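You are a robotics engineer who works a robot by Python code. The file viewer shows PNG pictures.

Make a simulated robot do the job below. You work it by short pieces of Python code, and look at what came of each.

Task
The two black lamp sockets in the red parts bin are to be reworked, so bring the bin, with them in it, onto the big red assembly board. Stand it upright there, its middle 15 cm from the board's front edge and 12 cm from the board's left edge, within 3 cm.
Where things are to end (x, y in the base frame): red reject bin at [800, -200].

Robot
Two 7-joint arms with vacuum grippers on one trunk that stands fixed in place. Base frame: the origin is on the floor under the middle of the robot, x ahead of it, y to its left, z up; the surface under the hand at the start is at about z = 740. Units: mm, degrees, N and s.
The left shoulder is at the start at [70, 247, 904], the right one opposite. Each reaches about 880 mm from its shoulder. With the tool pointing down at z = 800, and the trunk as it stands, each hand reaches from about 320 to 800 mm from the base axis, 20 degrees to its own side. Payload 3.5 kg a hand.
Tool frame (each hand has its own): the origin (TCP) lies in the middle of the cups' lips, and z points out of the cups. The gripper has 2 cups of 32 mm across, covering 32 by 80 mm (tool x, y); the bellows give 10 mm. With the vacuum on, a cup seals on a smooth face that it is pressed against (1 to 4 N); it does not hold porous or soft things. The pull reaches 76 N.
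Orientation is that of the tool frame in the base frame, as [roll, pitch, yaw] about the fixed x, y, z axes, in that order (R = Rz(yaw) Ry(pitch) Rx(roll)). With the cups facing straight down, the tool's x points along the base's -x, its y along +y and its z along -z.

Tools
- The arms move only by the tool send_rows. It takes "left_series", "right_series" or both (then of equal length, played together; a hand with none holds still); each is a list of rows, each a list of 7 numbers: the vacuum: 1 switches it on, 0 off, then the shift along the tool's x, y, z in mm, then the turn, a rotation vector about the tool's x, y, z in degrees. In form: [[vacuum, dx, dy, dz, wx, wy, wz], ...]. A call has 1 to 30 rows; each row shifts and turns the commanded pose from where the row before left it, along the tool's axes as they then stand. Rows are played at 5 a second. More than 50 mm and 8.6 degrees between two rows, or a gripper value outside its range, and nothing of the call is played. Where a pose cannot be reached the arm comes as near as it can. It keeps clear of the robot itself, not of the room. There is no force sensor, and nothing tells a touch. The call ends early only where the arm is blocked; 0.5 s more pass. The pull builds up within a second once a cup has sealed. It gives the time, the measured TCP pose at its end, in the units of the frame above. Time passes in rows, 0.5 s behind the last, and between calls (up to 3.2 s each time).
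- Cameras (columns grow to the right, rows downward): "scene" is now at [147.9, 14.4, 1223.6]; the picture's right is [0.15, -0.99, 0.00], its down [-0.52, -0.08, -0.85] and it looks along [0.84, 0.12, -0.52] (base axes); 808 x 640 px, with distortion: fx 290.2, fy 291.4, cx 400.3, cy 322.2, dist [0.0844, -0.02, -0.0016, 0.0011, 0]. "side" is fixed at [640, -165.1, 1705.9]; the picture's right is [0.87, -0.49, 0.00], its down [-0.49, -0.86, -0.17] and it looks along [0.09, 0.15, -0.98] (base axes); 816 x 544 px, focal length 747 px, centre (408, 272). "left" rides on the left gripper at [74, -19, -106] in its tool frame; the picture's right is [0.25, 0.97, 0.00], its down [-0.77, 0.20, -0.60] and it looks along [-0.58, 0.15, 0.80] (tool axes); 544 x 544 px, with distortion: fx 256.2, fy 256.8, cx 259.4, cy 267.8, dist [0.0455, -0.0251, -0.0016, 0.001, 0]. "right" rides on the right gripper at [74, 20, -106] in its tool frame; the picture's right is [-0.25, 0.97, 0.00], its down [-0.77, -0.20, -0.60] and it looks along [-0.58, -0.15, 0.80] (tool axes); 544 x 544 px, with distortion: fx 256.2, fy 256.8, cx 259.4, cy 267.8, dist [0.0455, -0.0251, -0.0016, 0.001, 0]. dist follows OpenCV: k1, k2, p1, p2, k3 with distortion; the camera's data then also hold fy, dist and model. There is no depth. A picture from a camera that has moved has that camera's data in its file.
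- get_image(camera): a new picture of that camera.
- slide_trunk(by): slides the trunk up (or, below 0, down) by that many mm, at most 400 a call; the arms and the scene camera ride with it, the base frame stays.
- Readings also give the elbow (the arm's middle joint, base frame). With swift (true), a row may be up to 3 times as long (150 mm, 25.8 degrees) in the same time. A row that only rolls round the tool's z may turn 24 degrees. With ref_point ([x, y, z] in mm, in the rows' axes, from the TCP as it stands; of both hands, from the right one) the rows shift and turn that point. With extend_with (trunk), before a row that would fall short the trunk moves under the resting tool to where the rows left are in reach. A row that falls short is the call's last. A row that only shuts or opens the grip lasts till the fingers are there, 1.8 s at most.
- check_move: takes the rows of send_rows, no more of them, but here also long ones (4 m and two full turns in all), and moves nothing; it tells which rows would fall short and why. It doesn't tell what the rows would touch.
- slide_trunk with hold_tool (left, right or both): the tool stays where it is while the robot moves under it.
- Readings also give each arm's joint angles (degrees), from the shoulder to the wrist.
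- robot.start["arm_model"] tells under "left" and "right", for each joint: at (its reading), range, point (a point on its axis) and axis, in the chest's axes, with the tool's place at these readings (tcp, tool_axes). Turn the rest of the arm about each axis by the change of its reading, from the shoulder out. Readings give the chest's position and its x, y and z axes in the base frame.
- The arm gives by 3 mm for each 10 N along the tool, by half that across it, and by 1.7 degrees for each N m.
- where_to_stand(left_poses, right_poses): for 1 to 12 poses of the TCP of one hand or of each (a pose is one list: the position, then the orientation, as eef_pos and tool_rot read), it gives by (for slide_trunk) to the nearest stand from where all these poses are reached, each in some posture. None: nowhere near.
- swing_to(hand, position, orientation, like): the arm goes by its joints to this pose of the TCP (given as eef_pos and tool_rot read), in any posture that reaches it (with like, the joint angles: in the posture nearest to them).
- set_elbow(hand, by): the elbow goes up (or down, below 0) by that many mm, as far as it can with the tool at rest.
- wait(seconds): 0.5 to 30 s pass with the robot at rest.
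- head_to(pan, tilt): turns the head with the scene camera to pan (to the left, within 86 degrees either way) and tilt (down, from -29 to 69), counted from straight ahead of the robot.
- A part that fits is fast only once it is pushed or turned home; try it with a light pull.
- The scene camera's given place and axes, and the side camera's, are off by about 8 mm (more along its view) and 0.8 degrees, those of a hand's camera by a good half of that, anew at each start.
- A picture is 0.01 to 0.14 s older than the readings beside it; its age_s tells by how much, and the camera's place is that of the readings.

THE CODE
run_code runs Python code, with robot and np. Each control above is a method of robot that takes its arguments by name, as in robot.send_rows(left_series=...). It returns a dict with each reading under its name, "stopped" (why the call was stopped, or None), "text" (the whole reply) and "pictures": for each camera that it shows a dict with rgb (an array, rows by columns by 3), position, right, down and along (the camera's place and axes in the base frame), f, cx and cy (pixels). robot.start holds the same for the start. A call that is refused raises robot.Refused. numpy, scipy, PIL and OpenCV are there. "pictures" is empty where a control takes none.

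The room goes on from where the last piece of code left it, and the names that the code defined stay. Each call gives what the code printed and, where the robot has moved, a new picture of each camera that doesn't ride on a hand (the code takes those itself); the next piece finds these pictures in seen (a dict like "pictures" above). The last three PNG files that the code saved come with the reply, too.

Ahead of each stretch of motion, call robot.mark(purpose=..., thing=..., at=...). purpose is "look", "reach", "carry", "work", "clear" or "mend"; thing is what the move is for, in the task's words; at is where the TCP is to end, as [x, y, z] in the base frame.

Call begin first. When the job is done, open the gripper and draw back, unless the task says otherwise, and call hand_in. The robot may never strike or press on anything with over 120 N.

Request:
begin()

```text
The code runs in /workdir/runs/start0.
time: 0.0
left_eef_pos: [567.2, 162.1, 1038.0]
left_tool_rot: [-180.0, 0.0, 180.0]
left_joint angles: [157.1, -3.8, 9.9, 70.8, 5.2, -85.9, 5.5]
left_elbow: [236.2, 218.1, 1222.3]
right_eef_pos: [586.8, -240.9, 999.9]
right_tool_rot: [-180.0, 0.1, 179.9]
right_joint angles: [153.9, 0.4, 5.3, 72.9, 17.0, -80.7, -12.1]
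right_elbow: [254.1, -244.5, 1212.5]
trunk travel left (down, up): [-400.0, 440.0]
chest position: [0.1, -0.1, 903.6]
chest axes: [[1.0, -0.0002, -0.0002], [0.0002, 1.0, 0.0], [0.0002, 0.0, 1.0]]
head pan, tilt: [8.4, 31.5]
at 0 s; pictures: scene, side
```

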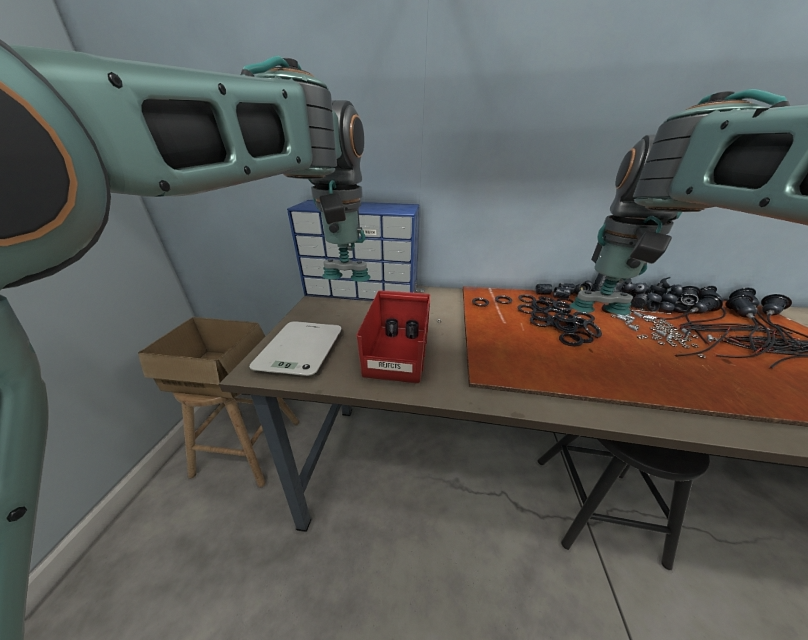

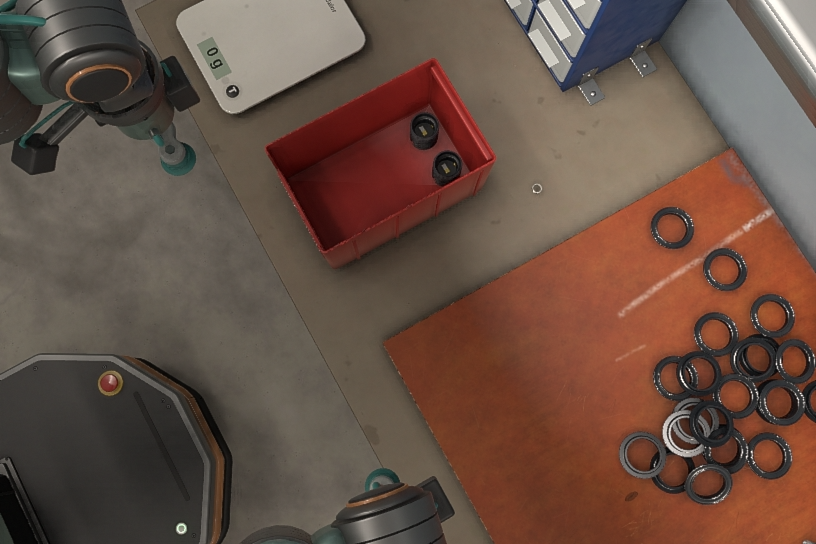

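```python
from PIL import Image
import cv2, json
print({k:(v if k not in('pictures',) else list(v.keys())) for k,v in robot.start.items()})
P={}
for c in ['scene','side','left','right']:
    r=robot.get_image(camera=c)
    P[c]=r['pictures'][c]
    print(c,{k:v for k,v in P[c].items() if k!='rgb'})
Image.fromarray(P['left']['rgb']).resize((1088,1088),Image.LANCZOS).save('left.png')
Image.fromarray(P['side']['rgb']).crop((230,30,530,290)).resize((1200,1040),Image.LANCZOS).save('side.png')
Image.fromarray(P['scene']['rgb']).crop((320,260,520,420)).resize((1200,960),Image.LANCZOS).save('scene.png')
```

```text
{'stopped': None, 'text': 'time: 0.0\nleft_eef_pos: [567.2, 162.1, 1038.0]\nleft_tool_rot: [-180.0, 0.0, 180.0]\nleft_joint angles: [157.1, -3.8, 9.9, 70.8, 5.2, -85.9, 5.5]\nleft_elbow: [236.2, 218.1, 1222.3]\nright_eef_pos: [586.8, -240.9, 999.9]\nright_tool_rot: [-180.0, 0.1, 179.9]\nright_joint angles: [153.9, 0.4, 5.3, 72.9, 17.0, -80.7, -12.1]\nright_elbow: [254.1, -244.5, 1212.5]\ntrunk travel left (down, up): [-400.0, 440.0]\nchest position: [0.1, -0.1, 903.6]\nchest axes: [[1.0, -0.0002, -0.0002], [0.0002, 1.0, 0.0], [0.0002, 0.0, 1.0]]\nhead pan, tilt: [8.4, 31.5]', 'time': 0.0, 'left_eef_pos': [567.2, 162.1, 1038.0], 'left_tool_rot': [-180.0, 0.0, 180.0], 'left_joint angles': [157.1, -3.8, 9.9, 70.8, 5.2, -85.9, 5.5], 'left_elbow': [236.2, 218.1, 1222.3], 'right_eef_pos': [586.8, -240.9, 999.9], 'right_tool_rot': [-180.0, 0.1, 179.9], 'right_joint angles': [153.9, 0.4, 5.3, 72.9, 17.0, -80.7, -12.1], 'right_elbow': [254.1, -244.5, 1212.5], 'trunk travel left (down, up)': [-400.0, 440.0], 'chest position': [0.1, -0.1, 903.6], 'chest axes': [[1.0, -0.0002, -0.0002], [0.0002, 1.0, 0.0], [0.0002, 0.0, 1.0]], 'head pan, tilt': [8.4, 31.5], 'pictures': ['scene',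 'right', 'left', 'side'], 'arm_model': {'left': {'at': [157.09, -3.84, 9.94, 70.84, 5.19, -85.94, 5.45], 'range': [[-66.0, 170.0], [-23.0, 147.0], [-147.0, 147.0], [2.0, 144.0], [-84.0, 84.0], [-115.0, 115.0], [-172.0, 172.0]], 'point': [[69.9, 174.2, 0.1], [69.9, 246.7, 0.1], [111.5, 239.6, 98.6], [236.6, 217.5, 316.2], [489.8, 170.0, 329.2], [566.9, 162.6, 323.7], [567.0, 162.6, 268.7]], 'axis': [[0.0, -1.0, 0.0], [-0.9212, 0.0, 0.3891], [-0.3882, 0.067, -0.9191], [0.1847, 0.9828, -0.0064], [0.0703, -0.0067, 0.9975], [-0.0952, -0.9955, 0.0], [-0.0002, 0.0, 1.0]], 'slides': [False, False, False, False, False, False, False], 'tcp': [567.0, 162.6, 133.7], 'tool_axes': [[-1.0, 0.0002, -0.0002], [0.0002, 1.0, 0.0], [0.0002, 0.0, -1.0]]}, 'right': {'at': [153.87, 0.4, 5.34, 72.87, 16.97, -80.73, -12.12], 'range': [[-66.0, 170.0], [-23.0, 147.0], [-147.0, 147.0], [2.0, 144.0], [-84.0, 84.0], [-115.0, 115.0], [-172.0, 172.0]], 'point': [[69.9, -174.2, 0.1], [69.9, -246.7, 0.1], [117.0, -247.4, 96.3], [254.9, -246.3, 307.2], [511.8, -225.1, 298.5], [586.8, -241.3, 286.0], [586.8, -241.2, 231.0]], 'axis': [[0.0, -1.0, 0.0], [0.8979, 0.0, -0.4403], [0.4402, -0.007, 0.8978], [-0.0804, 0.9956, 0.0472], [-0.1573, 0.0341, -0.987], [-0.2103, -0.9776, -0.0002], [0.0002, 0.0002, -1.0]], 'slides': [False, False, False, False, False, False, False], 'tcp': [586.8, -241.2, 96.0], 'tool_axes': [[-1.0, 0.0003, -0.0002], [0.0003, 1.0, 0.0002], [0.0002, 0.0002, -1.0]]}}}
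scene {'position': array([ 147.9,   14.4, 1223.6]), 'right': array([ 0.1458, -0.9893,  0.    ]), 'down': array([-0.5165, -0.0761, -0.8529]), 'along': array([ 0.8438,  0.1244, -0.522 ]), 'f': 290.2, 'cx': 400.3, 'cy': 322.2, 'fy': 291.4, 'dist': array([ 0.0844, -0.02  , -0.0016,  0.0011,  0.    ]), 'model': 'radial', 'age_s': 0.111}
side {'position': array([ 640. , -165.1, 1705.9]), 'right': array([ 0.87  , -0.4931,  0.    ]), 'down': array([-0.4855, -0.8566, -0.1746]), 'along': array([ 0.0861,  0.1519, -0.9846]), 'f': 747.3, 'cx': 408.0, 'cy': 272.0, 'age_s': 0.116}
left {'position': array([ 492.8,  143.2, 1143.3]), 'right': array([-2.527e-01,  9.676e-01, -4.000e-04]), 'down': array([0.7702, 0.2015, 0.6051]), 'along': array([ 0.5855,  0.1525, -0.7961]), 'f': 256.2, 'cx': 259.4, 'cy': 267.8, 'fy': 256.8, 'dist': array([ 0.0455, -0.0251, -0.0016,  0.001 ,  0.    ]), 'model': 'radial', 'age_s': 0.137}
right {'position': array([ 510.9, -221.4, 1105. ]), 'right': array([0.2536, 0.9674, 0.0014]), 'down': array([ 0.7709, -0.203 ,  0.6038]), 'along': array([ 0.5843, -0.152 , -0.7971]), 'f': 256.2, 'cx': 259.4, 'cy': 267.8, 'fy': 256.8, 'dist': array([ 0.0455, -0.0251, -0.0016,  0.001 ,  0.    ]), 'model': 'radial', 'age_s': 0.139}
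at 0 s; pictures: left.png, side.png, scene.png
```

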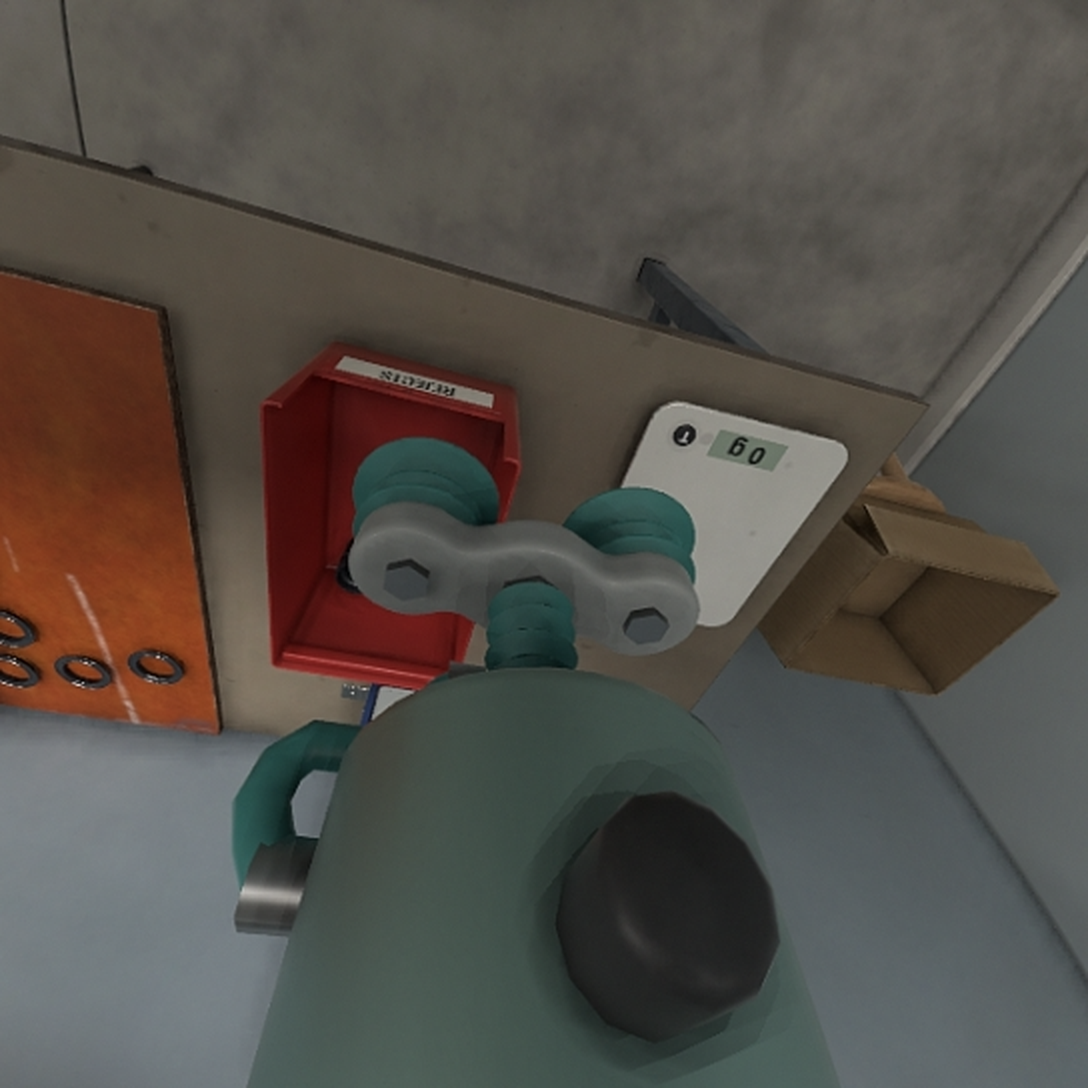

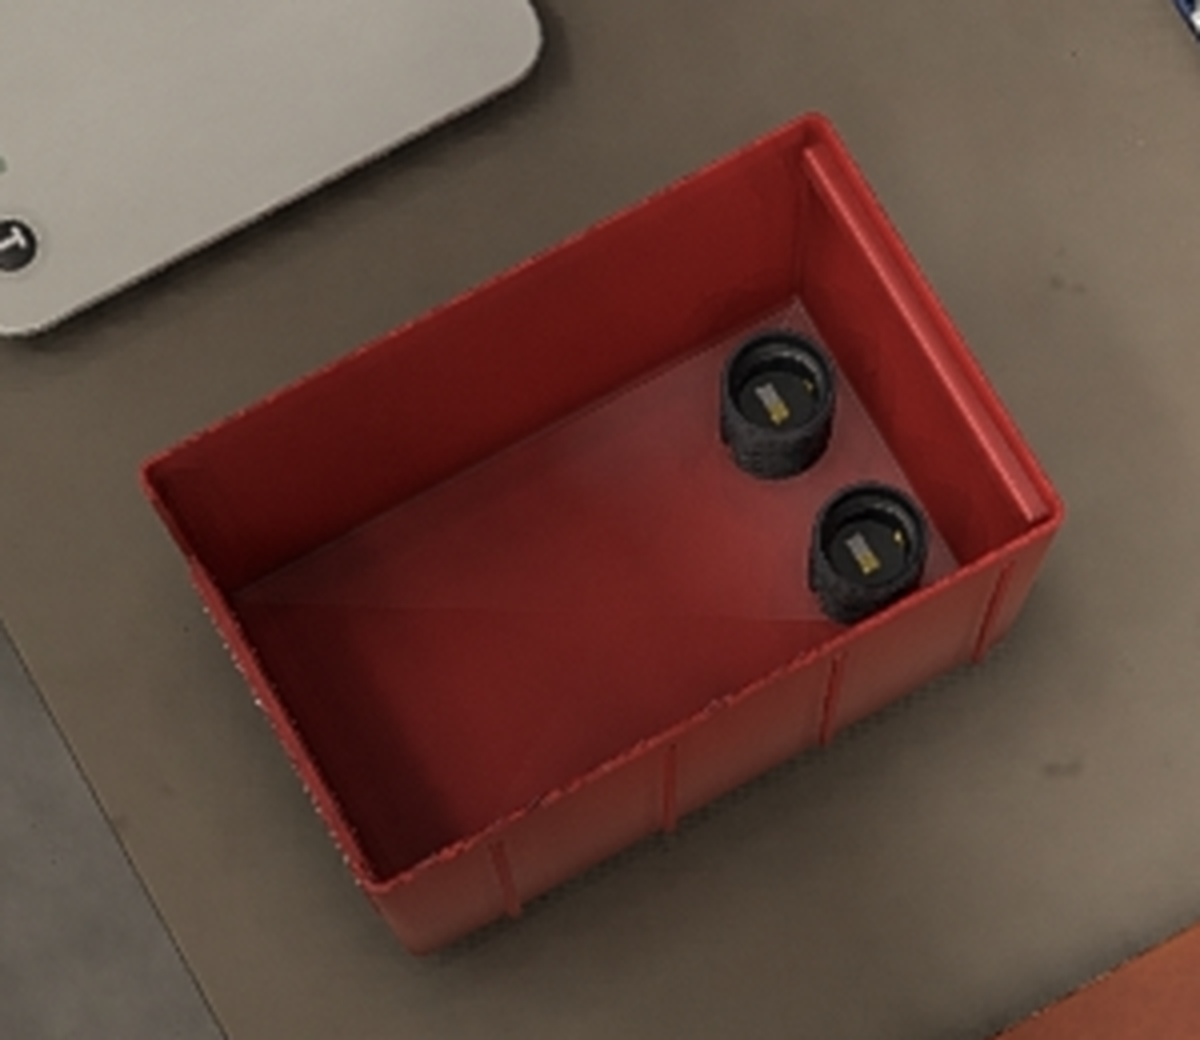

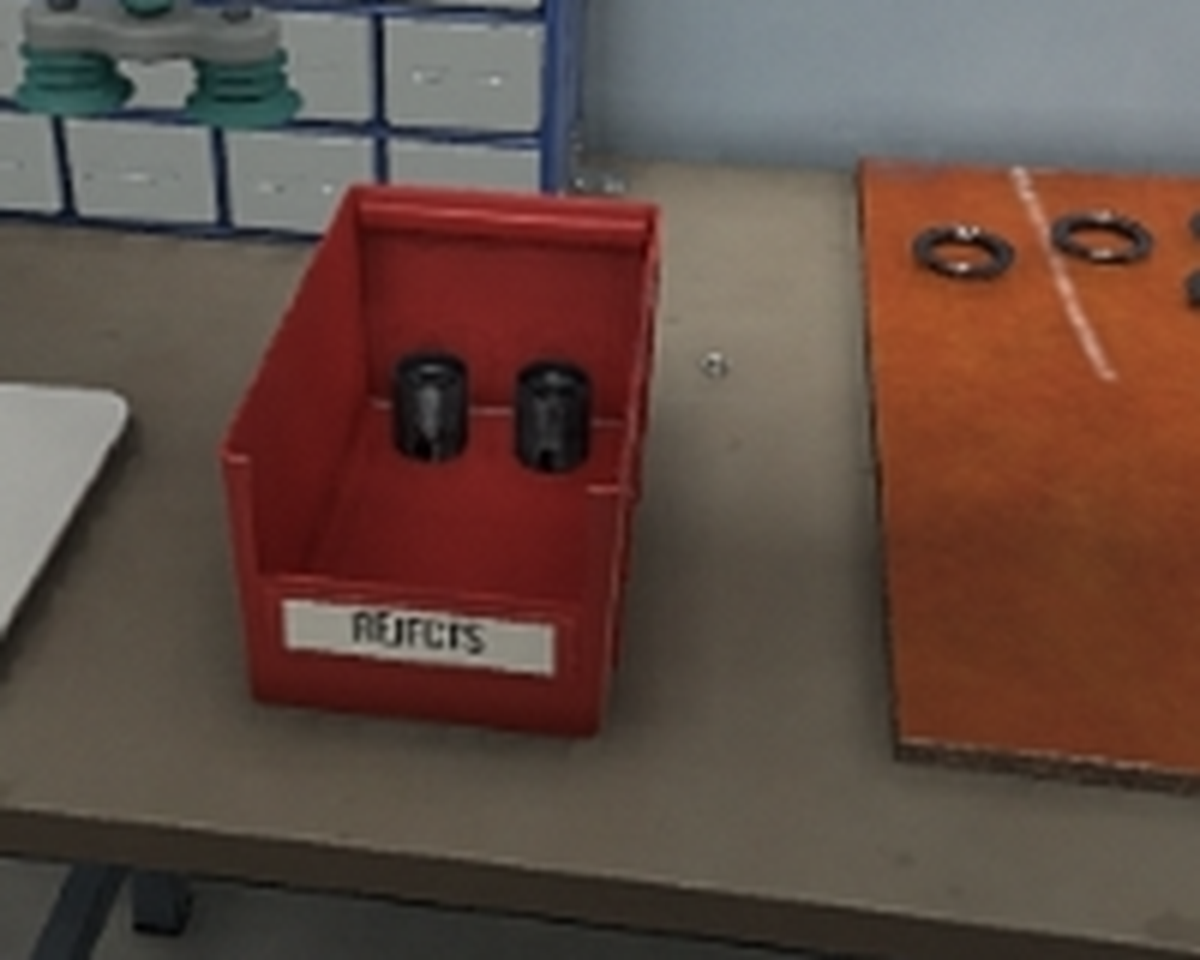

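```python
def K(p): return np.array([[p['f'],0,p['cx']],[0,p.get('fy',p['f']),p['cy']],[0,0,1.]])
def ray(p,uv):
    d=np.array(p.get('dist',np.zeros(5)),float)
    n=cv2.undistortPointsIter(np.array([[uv]],float),K(p),d,None,None,(3,100,1e-9))[0,0]
    v=n[0]*np.array(p['right'])+n[1]*np.array(p['down'])+np.array(p['along'])
    return np.array(p['position'],float),v/np.linalg.norm(v)
def onz(p,uv,z):
    o,v=ray(p,uv); return o+v*(z-o[2])/v[2]
def proj(p,X):
    X=np.atleast_2d(np.array(X,float))-p['position']
    c=np.stack([X@p['right'],X@p['down'],X@p['along']],1)
    return cv2.projectPoints(c,np.zeros(3),np.zeros(3),K(p),np.array(p.get('dist',np.zeros(5)),float))[0][:,0]
def tri(obs):
    A=np.zeros((3,3));b=np.zeros(3);R=[]
    for p,uv in obs:
        o,v=ray(p,uv);M=np.eye(3)-np.outer(v,v);A+=M;b+=M@o;R.append((o,M))
    X=np.linalg.solve(A,b)
    return X.round(1),[round(float(np.linalg.norm(M@(X-o))),1) for o,M in R]
sd=lambda x,y:(P['side'],(230+x/4-.5,30+y/4-.5))
sc=lambda x,y:(P['scene'],(320+x/6-.5,260+y/6-.5))
lf=lambda x,y:(P['left'],(x/2-.5,y/2-.5))
print('top FL',tri([sd(143,470),sc(225,452),lf(520,463)]))
print('top FR',tri([sd(378,890),sc(630,490),lf(263,404)]))
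print('top BL',tri([sd(818,113),sc(353,187)]))
print('top BR',tri([sd(1063,510),sc(660,207),lf(273,665)]))
print('bot FR',tri([sd(420,953),sc(600,738),lf(335,343)]))
print('bot FL',tri([sc(252,700),lf(515,387)]))
print('floor BL',tri([sd(797,297),sc(372,403)]))
print('sock1 top',tri([sd(780,378),sc(430,365)]))
print('sock2 top',tri([sd(873,530),sc(553,375)]))
print('board FL',tri([(P['side'],(384,343)),sc(897,740),lf(160,310)]))
print('board BL',tri([(P['side'],(732,149)),sc(862,160),lf(218,733)]))
print('nut',tri([(P['side'],(537,188)),sc(714,365)]))
Image.fromarray(P['right']['rgb']).resize((1088,1088),Image.LANCZOS).save('right.png')
Image.fromarray(P['side']['rgb']).resize((1632,1088),Image.LANCZOS).save('side.png')
Image.fromarray(P['scene']['rgb']).crop((220,40,720,440)).resize((1500,1200),Image.LANCZOS).save('scene.png')
```

```text
top FL (array([639.8, 178.3, 876. ]), [4.9, 3.6, 3.8])
top FR (array([640.9,  34.2, 874.1]), [3.8, 3.6, 2.4])
top BL (array([867.8, 178.3, 873.8]), [4.4, 4.4])
top BR (array([868.3,  35.5, 873.6]), [4.0, 4.8, 0.9])
bot FR (array([643.1,  39.3, 756.1]), [6.1, 5.3, 3.3])
bot FL (array([632.2, 175.5, 772.1]), [0.2, 0.2])
floor BL (array([859.9, 171.1, 761. ]), [5.0, 5.0])
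sock1 top (array([832. , 136. , 802.4]), [5.4, 5.4])
sock2 top (array([832.9,  78.1, 801.6]), [5.6, 5.6])
board FL (array([651.2, -75. , 762.4]), [8.7, 9.3, 4.1])
board BL (array([1176.9,  -79.9,  764.4]), [7.4, 7.5, 0.2])
nut (array([927.5,   2.7, 756.7]), [7.3, 7.3])
at 0 s; pictures: right.png, side.png, scene.png
```

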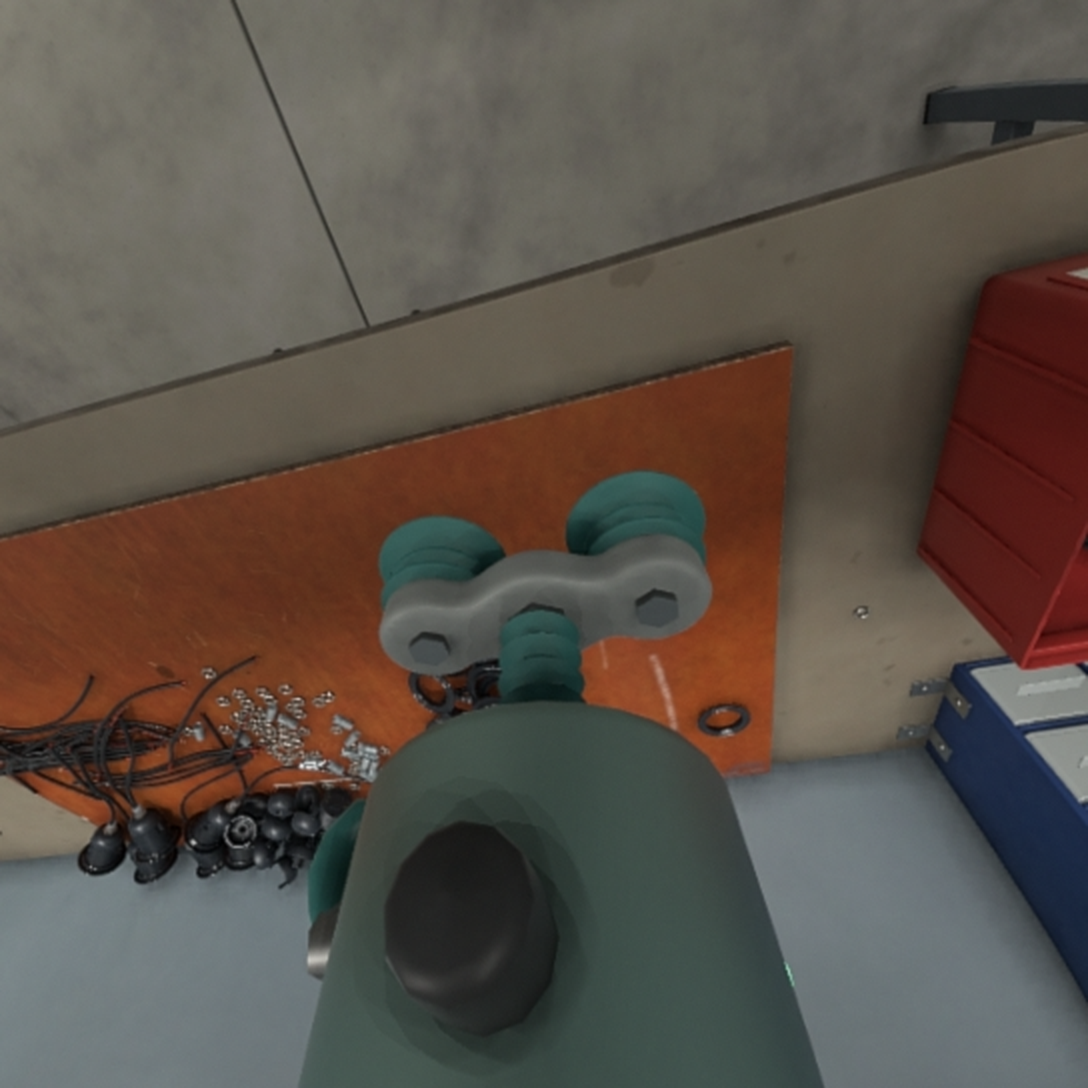

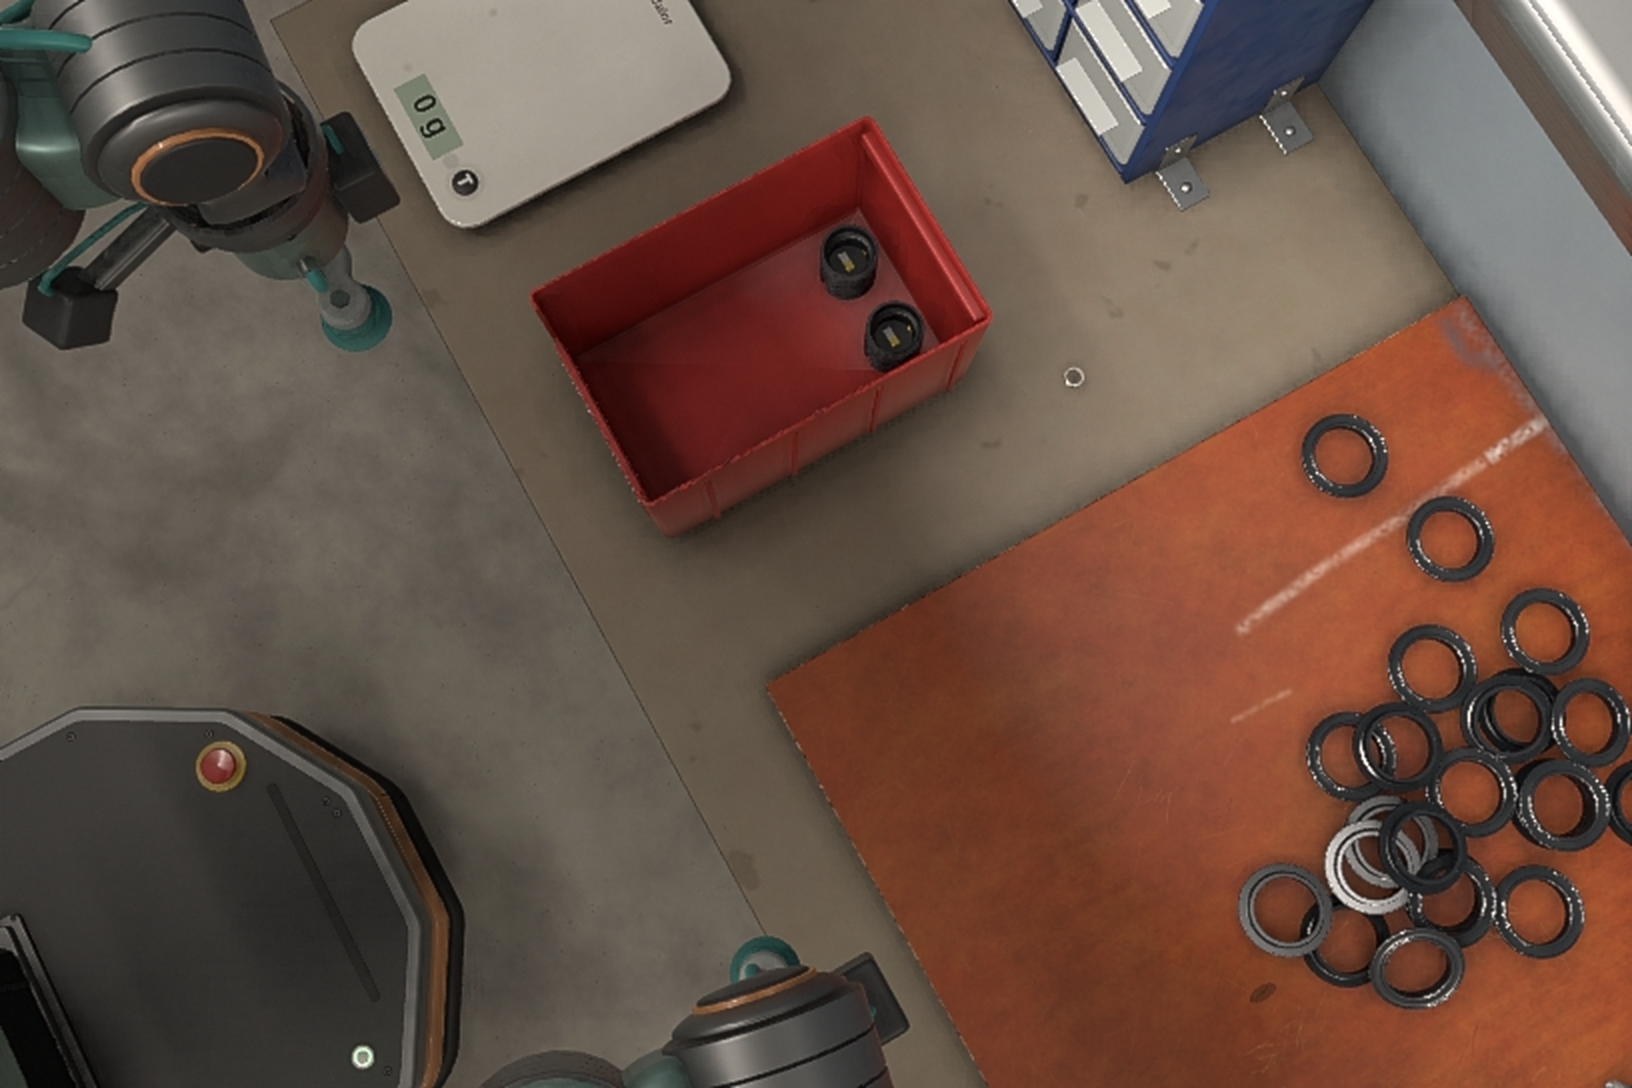

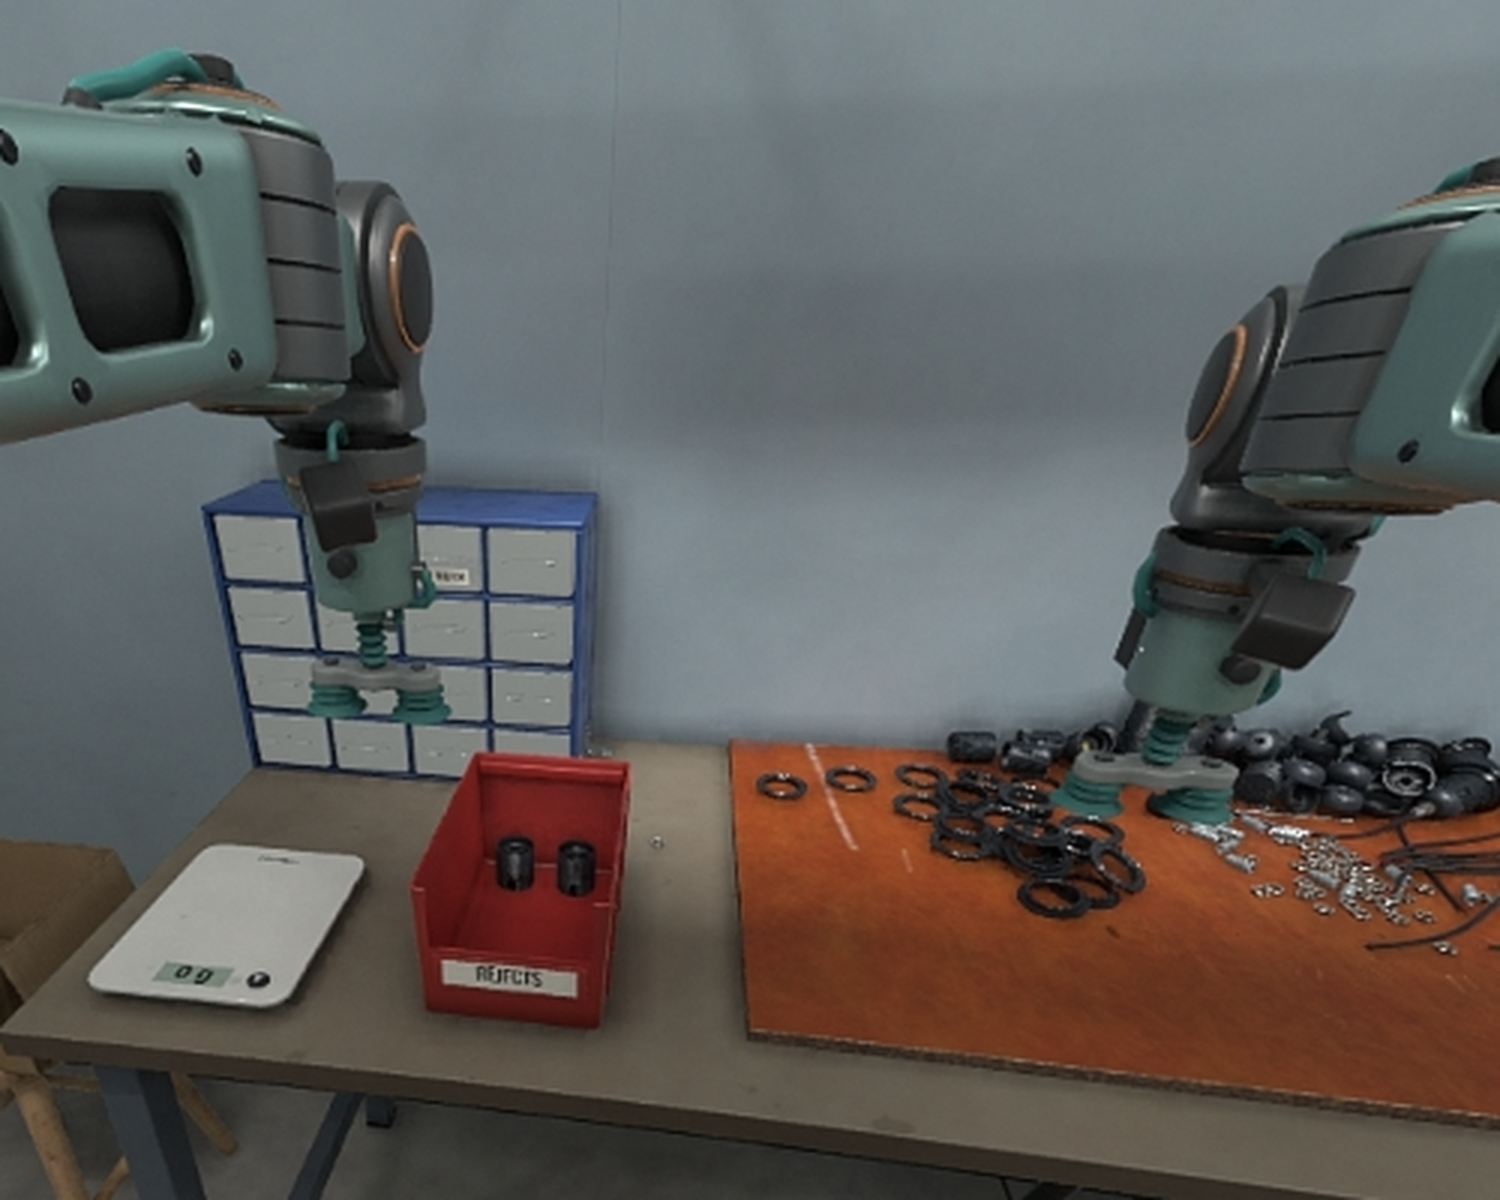

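```python
from scipy.spatial.transform import Rotation as Rot
def Rm(rpy): return Rot.from_euler('xyz',rpy,degrees=True).as_matrix()
def rpy(R): return Rot.from_matrix(R).as_euler('xyz',degrees=True).round(2).tolist()
R0=Rm([180,0,180])
def lean(a,yaw=0): # tip forward (away from robot) by a deg
    return Rot.from_euler('z',yaw,degrees=True).as_matrix()@Rot.from_euler('y',-a,degrees=True).as_matrix()@R0
print(lean(5)[:,2])
for pos,a in [([685,90,748],0),([685,90,748],3),([685,90,748],5),([690,92,748],7),([675,85,748],0),([731,-216,765],0),([760,-200,765],0)]:
    try:
        r=robot.where_to_stand(right_poses=[pos+rpy(lean(a))]); print('R',pos,a,r['text'])
    except Exception as e: print(e)
for pos,a in [([745,106,748],0),([700,-200,765],0)]:
    r=robot.where_to_stand(left_poses=[pos+rpy(lean(a))]); print('L',pos,a,r['text'])
def crop(p,box,s,name):
    im=Image.fromarray(p['rgb']).crop(box); im=im.resize((im.width*s,im.height*s),Image.BICUBIC); im.save(name); return im
crop(P['scene'],(560,200,700,330),8,'a.png')
crop(P['scene'],(290,160,400,300),8,'b.png')
crop(P['side'],(0,20,220,200),6,'c.png')
```

```text
[ 8.71557427e-02  1.22464680e-16 -9.96194698e-01]
R [685, 90, 748] 0 by: None
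R [685, 90, 748] 3 by: None
R [685, 90, 748] 5 by: None
R [690, 92, 748] 7 by: None
R [675, 85, 748] 0 by: None
R [731, -216, 765] 0 by: None
R [760, -200, 765] 0 by: None
L [745, 106, 748] 0 by: None
L [700, -200, 765] 0 by: None
at 0 s; pictures: scene, side, a.png, b.png, c.png
```

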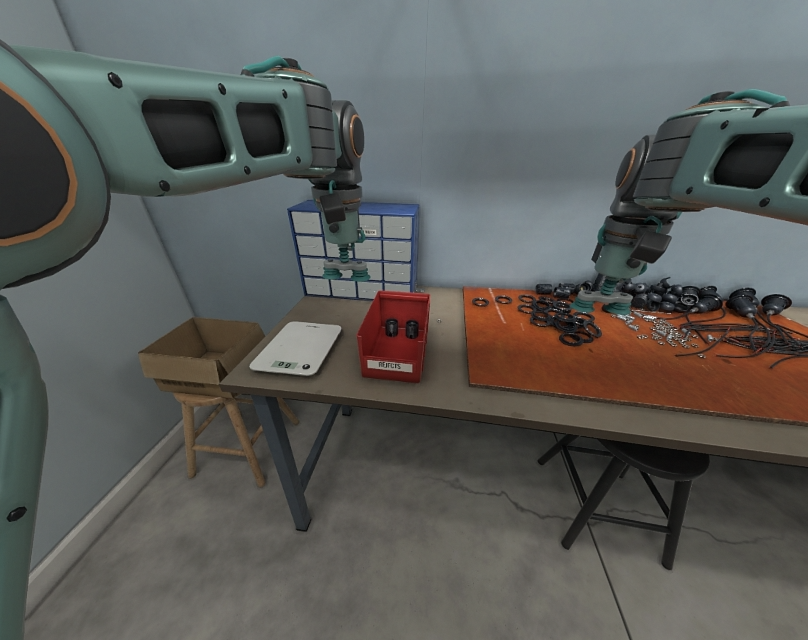

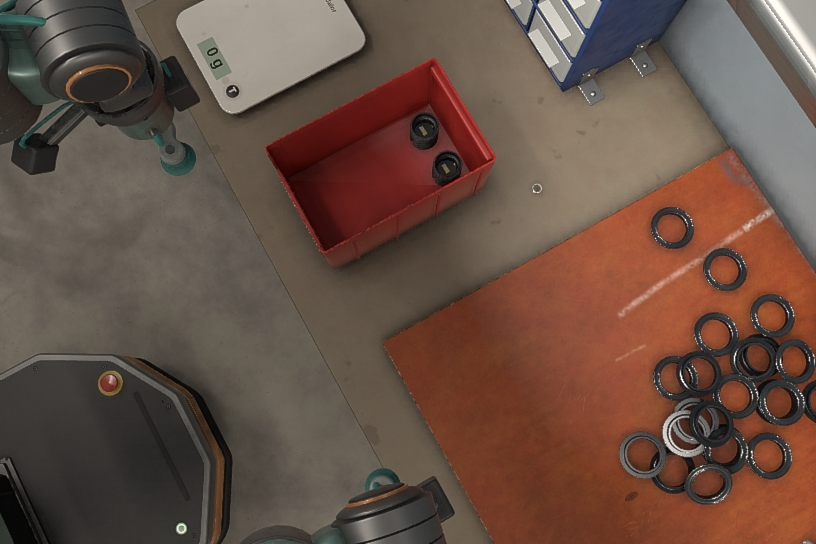

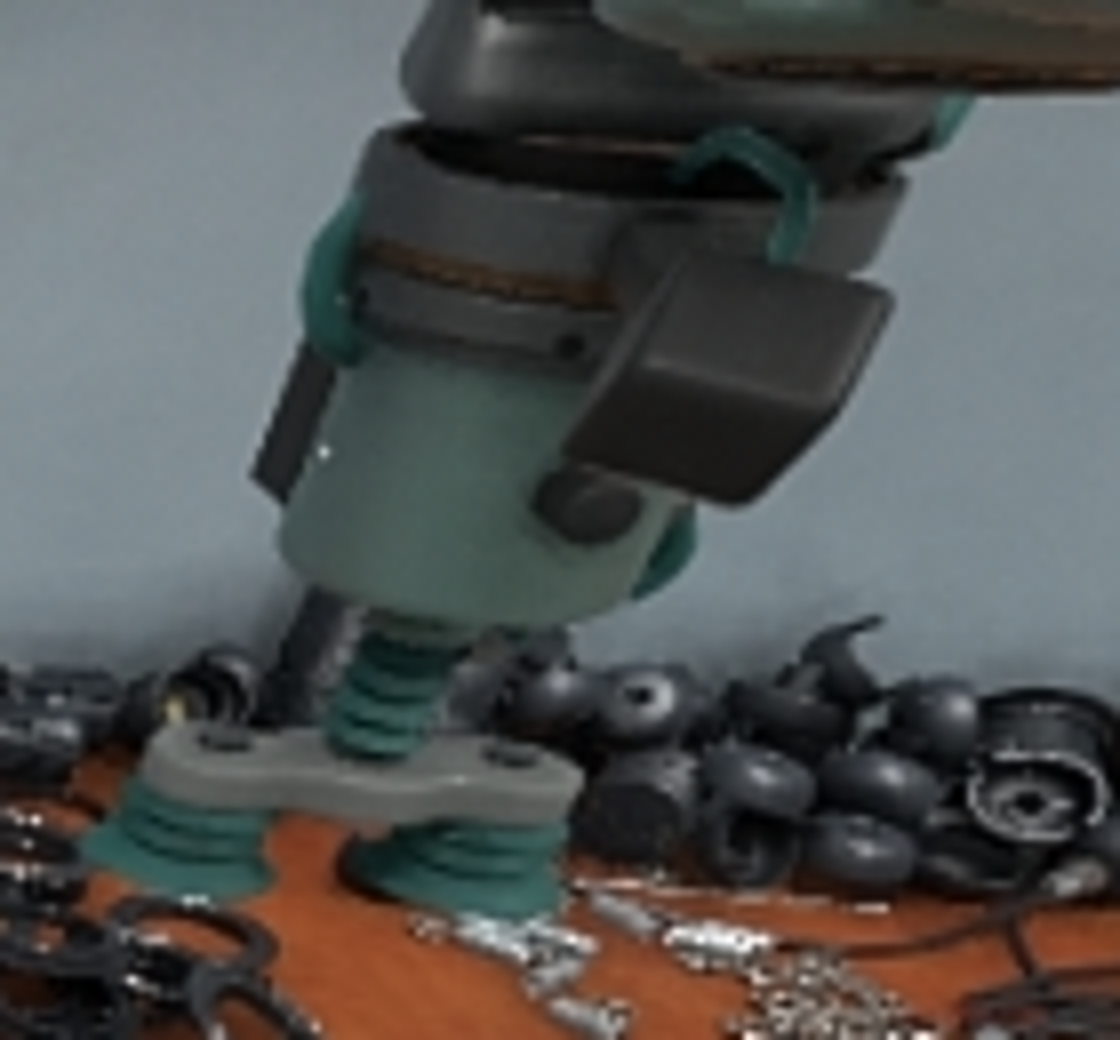

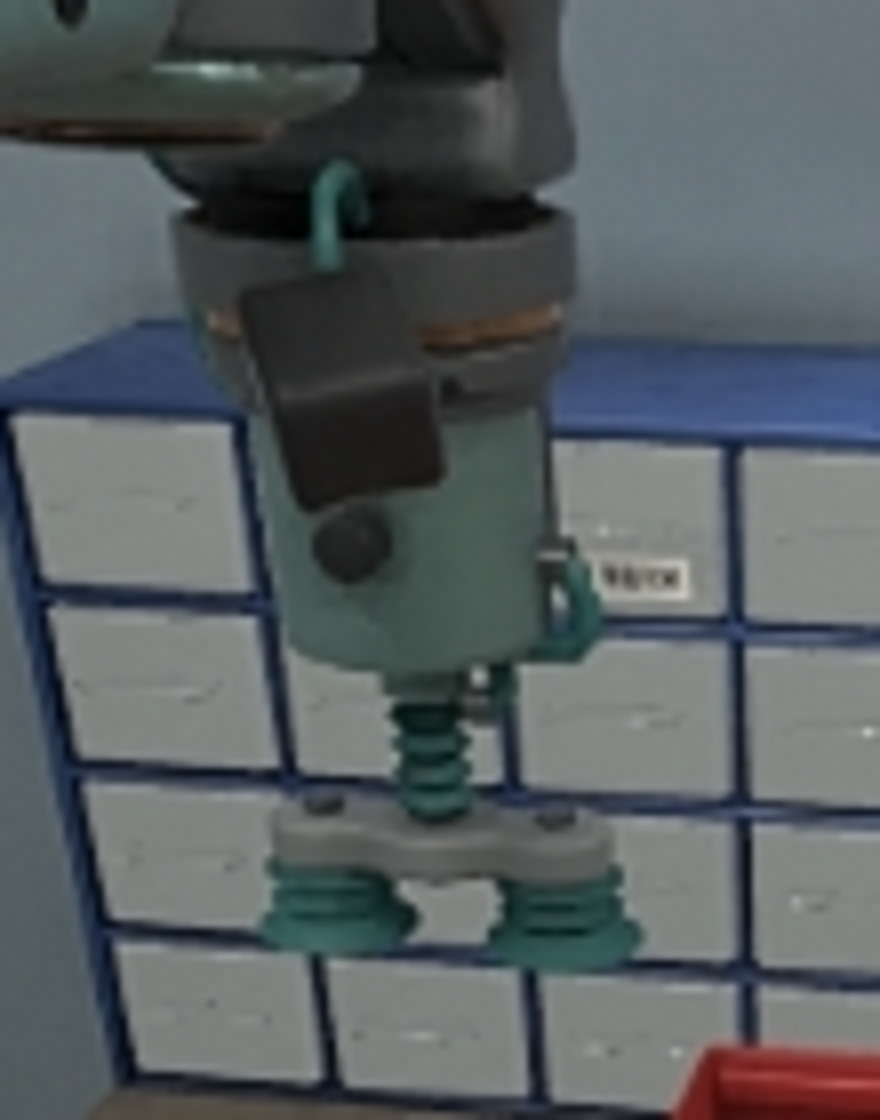

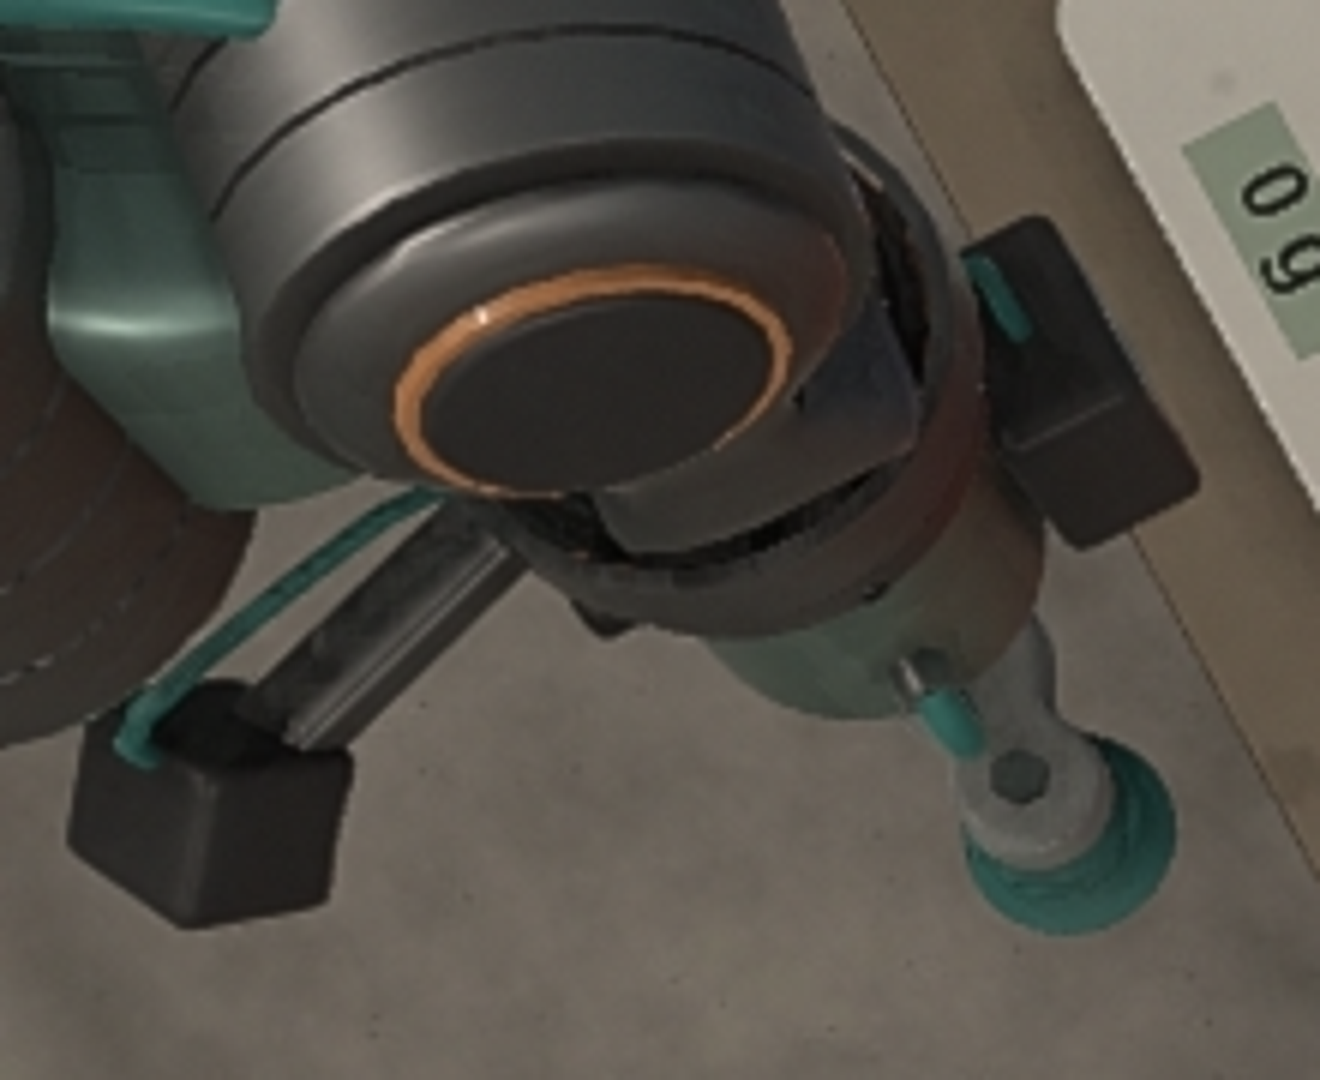

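```python
def row_between(p0,Ra,p1,Rb,vac=0):
    d=Ra.T@(np.array(p1,float)-np.array(p0,float)); w=Rot.from_matrix(Ra.T@Rb).as_rotvec(degrees=True)
    return [vac]+d.round(2).tolist()+w.round(3).tolist()
S=robot.start
pr=np.array(S['right_eef_pos']);Rr=Rm(S['right_tool_rot'])
pl=np.array(S['left_eef_pos']);Rl=Rm(S['left_tool_rot'])
for pos,a in [([685,90,748],0),([685,90,748],5),([690,92,748],8),([731,-216,765],0),([755,-200,765],0),([700,-216,765],0)]:
    r=robot.check_move(right_series=[row_between(pr,Rr,pos,lean(a))]); print('R',pos,a,r['text'])
for pos in [[600,-216,765],[680,-216,765],[700,-216,765],[720,-216,765]]:
    r=robot.where_to_stand(right_poses=[pos+[180,0,180]]); print(pos,r)
```

```text
R [685, 90, 748] 0 right hand would fall short: row 1 (row 1: joint 2 at its end (1 is at the shoulder); short by 32.0 mm and 0.0 degrees; no clear posture reaches the last pose from here; it does with the tool turned by [21.0, -21.0, 0.0] degrees about the base axes; with extend_with the robot looks for a place from which the rows are in reach)
R [685, 90, 748] 5 right hand would fall short: row 1 (row 1: the arm would meet the robot's body; short by 93.0 mm and 2.0 degrees; no clear posture reaches the last pose from here; it does with the tool turned by [11.0, -11.0, 1.0] degrees about the base axes; with extend_with the robot looks for a place from which the rows are in reach)
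R [690, 92, 748] 8 right hand would fall short: row 1 (row 1: the arm would meet the robot's body; short by 94.0 mm and 2.0 degrees; no clear posture reaches the last pose from here; it does with the tool turned by [11.0, -11.0, 1.0] degrees about the base axes; with extend_with the robot looks for a place from which the rows are in reach)
R [731, -216, 765] 0 every row is in reach
R [755, -200, 765] 0 every row is in reach
R [700, -216, 765] 0 every row is in reach
[600, -216, 765] {'stopped': None, 'text': 'by: 0.0', 'by': 0.0, 'pictures': {}}
[680, -216, 765] {'stopped': None, 'text': 'by: 0.0', 'by': 0.0, 'pictures': {}}
[700, -216, 765] {'stopped': None, 'text': 'by: 0.0', 'by': 0.0, 'pictures': {}}
[720, -216, 765] {'stopped': None, 'text': 'by: 0.0', 'by': 0.0, 'pictures': {}}
at 0 s; pictures: scene, side
```

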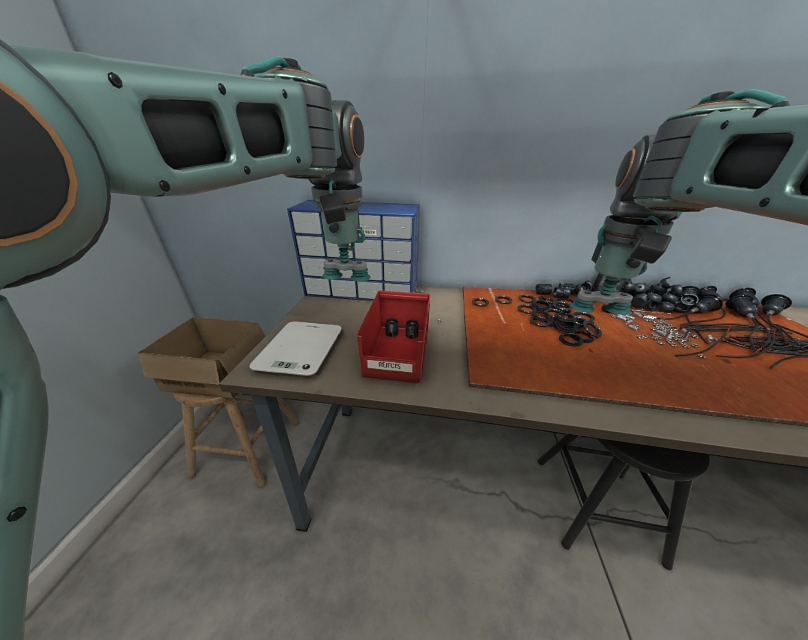

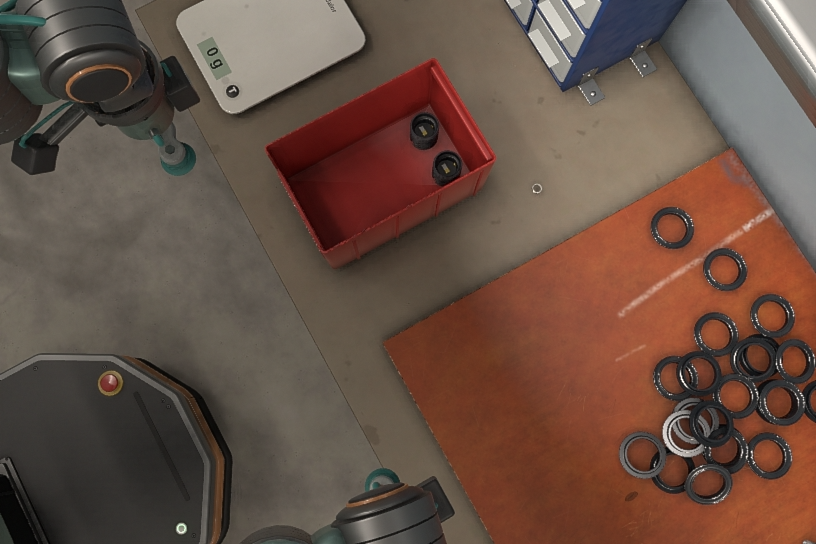

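```python
from scipy.optimize import least_squares
AM=S['arm_model']
def fk(h,q,chest=np.array([0,0,903.6]),pts=False):
    m=AM[h];R=np.eye(3);t=np.zeros(3);J=[]
    for i in range(7):
        a=np.array(m['axis'][i]);a=a/np.linalg.norm(a);p=np.array(m['point'][i])
        J.append(R@p+t+chest)
        Ri=Rot.from_rotvec(a*np.radians(q[i]-m['at'][i])).as_matrix()
        t=R@(p-Ri@p)+t;R=R@Ri
    pos=R@np.array(m['tcp'])+t+chest;Rt=R@np.array(m['tool_axes']).T
    return (pos,Rt,np.array(J)) if pts else (pos,Rt)
def ik(h,pos,R,q0=None,cz=903.6,free_trunk=False):
    m=AM[h];lo,hi=np.array(m['range']).T
    q0=np.clip(np.array(m['at'] if q0 is None else q0,float),lo+2.1,hi-2.1)
    def f(x):
        p,Rt=fk(h,x[:7],np.array([0,0,x[7]]))
        return np.r_[p-pos,Rot.from_matrix(R.T@Rt).as_rotvec(degrees=True)*10,(x[7]-cz)*(1e-3 if free_trunk else 10)]
    r=least_squares(f,np.r_[q0,cz],bounds=(np.r_[lo+2,500],np.r_[hi-2,1340]),max_nfev=200)
    return r.x.round(1),np.linalg.norm(r.fun[:3]).round(1),(np.linalg.norm(r.fun[3:6])/10).round(1)
rng=np.random.default_rng(0)
def best(h,pos,R,n=6,**k):
    lo,hi=np.array(AM[h]['range']).T
    rs=[ik(h,pos,R,**k)]+[ik(h,pos,R,q0=np.array([90,0,0,30,0,-70,0])+rng.uniform(-1,1,7)*[30,20,100,30,40,40,40],**k) for _ in range(n)]
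    return min(rs,key=lambda r:r[1]+10*r[2])
for pos,a in [([685,90,748],0),([685,90,748],5),([685,85,748],8),([680,85,748],5),([690,50,748],0),([690,20,748],0),([700,0,748],0),([720,-30,748],0),([740,-80,748],0),([755,-200,760],0)]:
    print('R',pos,a,best('right',np.array(pos),lean(a),free_trunk=True))
for pos in [[740,106,748],[730,106,748],[720,106,748],[700,106,748],[700,0,748],[690,-20,748],[680,-40,748],[660,-80,748],[640,-100,748]]:
    print('L',pos,best('left',np.array(pos),lean(0),free_trunk=True))
```

```text
R [685, 90, 748] 0 (array([107.1, -21. ,   8.2,  14.4, -41.4, -91.1,  63.8, 828.6]), np.float64(38.6), np.float64(1.3))
R [685, 90, 748] 5 (array([109.2, -21. ,   6.7,  12.3, -47. , -90.5,  68.9, 796.6]), np.float64(36.6), np.float64(1.3))
R [685, 85, 748] 8 (array([109.5, -21. ,   5.2,  10.3, -50.2, -90. ,  71.8, 783.1]), np.float64(31.7), np.float64(1.1))
R [680, 85, 748] 5 (array([110.2, -21. ,   7.4,  13. , -47.3, -91.1,  69.4, 789.1]), np.float64(30.7), np.float64(1.1))
R [690, 50, 748] 0 (array([ 99.9, -21. ,   3.1,  10.1, -35.7, -88.8,  56.9, 884.5]), np.float64(9.5), np.float64(0.3))
R [690, 20, 748] 0 (array([110. , -21. ,   1.6,  31.9, -23.2, -75.8,  42.9, 899.7]), np.float64(0.0), np.float64(0.0))
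R [700, 0, 748] 0 (array([110.1, -20.9,  11.9,  32.7,  17.2, -75.4,   6.9, 903.6]), np.float64(0.0), np.float64(0.0))
R [720, -30, 748] 0 (array([100.5, -20.7,   6. ,  14.4,  26.3, -85. ,  -4.8, 903.6]), np.float64(0.0), np.float64(0.0))
R [740, -80, 748] 0 (array([102.5, -14. ,   3.6,  19.2,   4.4, -82.9,  10.1, 903.6]), np.float64(0.0), np.float64(0.0))
R [755, -200, 760] 0 (array([ 1.058e+02, -3.600e+00,  8.000e-01,  2.460e+01, -1.400e+00,
       -8.110e+01,  5.100e+00,  9.036e+02]), np.float64(0.0), np.float64(0.0))
L [740, 106, 748] (array([106.5, -11.8,   4.9,  27.4,   6.9, -78.6,   6. , 903.6]), np.float64(0.0), np.float64(0.0))
L [730, 106, 748] (array([110.9, -11.2,   3.9,  36.4,  -1.2, -74.1,  13.1, 903.6]), np.float64(0.0), np.float64(0.0))
L [720, 106, 748] (array([  75.7,  -11. ,   -5.5,    4. ,   -8.3,  -71.8,   19.9, 1128.8]), np.float64(0.0), np.float64(0.0))
L [700, 106, 748] (array([112.6, -12.9, -15.7,  39.7, -51.6, -64.8,  54.6, 903.6]), np.float64(0.0), np.float64(0.0))
L [700, 0, 748] (array([110.9, -20.4,  10. ,  34.6,   8.6, -74.9,  14.1, 903.6]), np.float64(0.0), np.float64(0.0))
L [690, -20, 748] (array([113.9, -21. ,   7.1,  33.5,  -9. , -78.6,  30.9, 865.9]), np.float64(0.0), np.float64(0.0))
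L [680, -40, 748] (array([ 1.020e+02, -2.090e+01,  3.000e-01,  1.570e+01, -4.180e+01,
       -8.410e+01,  6.210e+01,  8.957e+02]), np.float64(0.0), np.float64(0.0))
L [660, -80, 748] (array([112.2, -21. ,  11.8,  17.6, -44.1, -93.8,  67.8, 789.9]), np.float64(20.7), np.float64(0.7))
L [640, -100, 748] (array([118.5, -21. ,  16.8,  22. , -45.6, -95.9,  71.5, 745.7]), np.float64(29.3), np.float64(1.0))
at 0 s; pictures: none, as the robot has not moved
```

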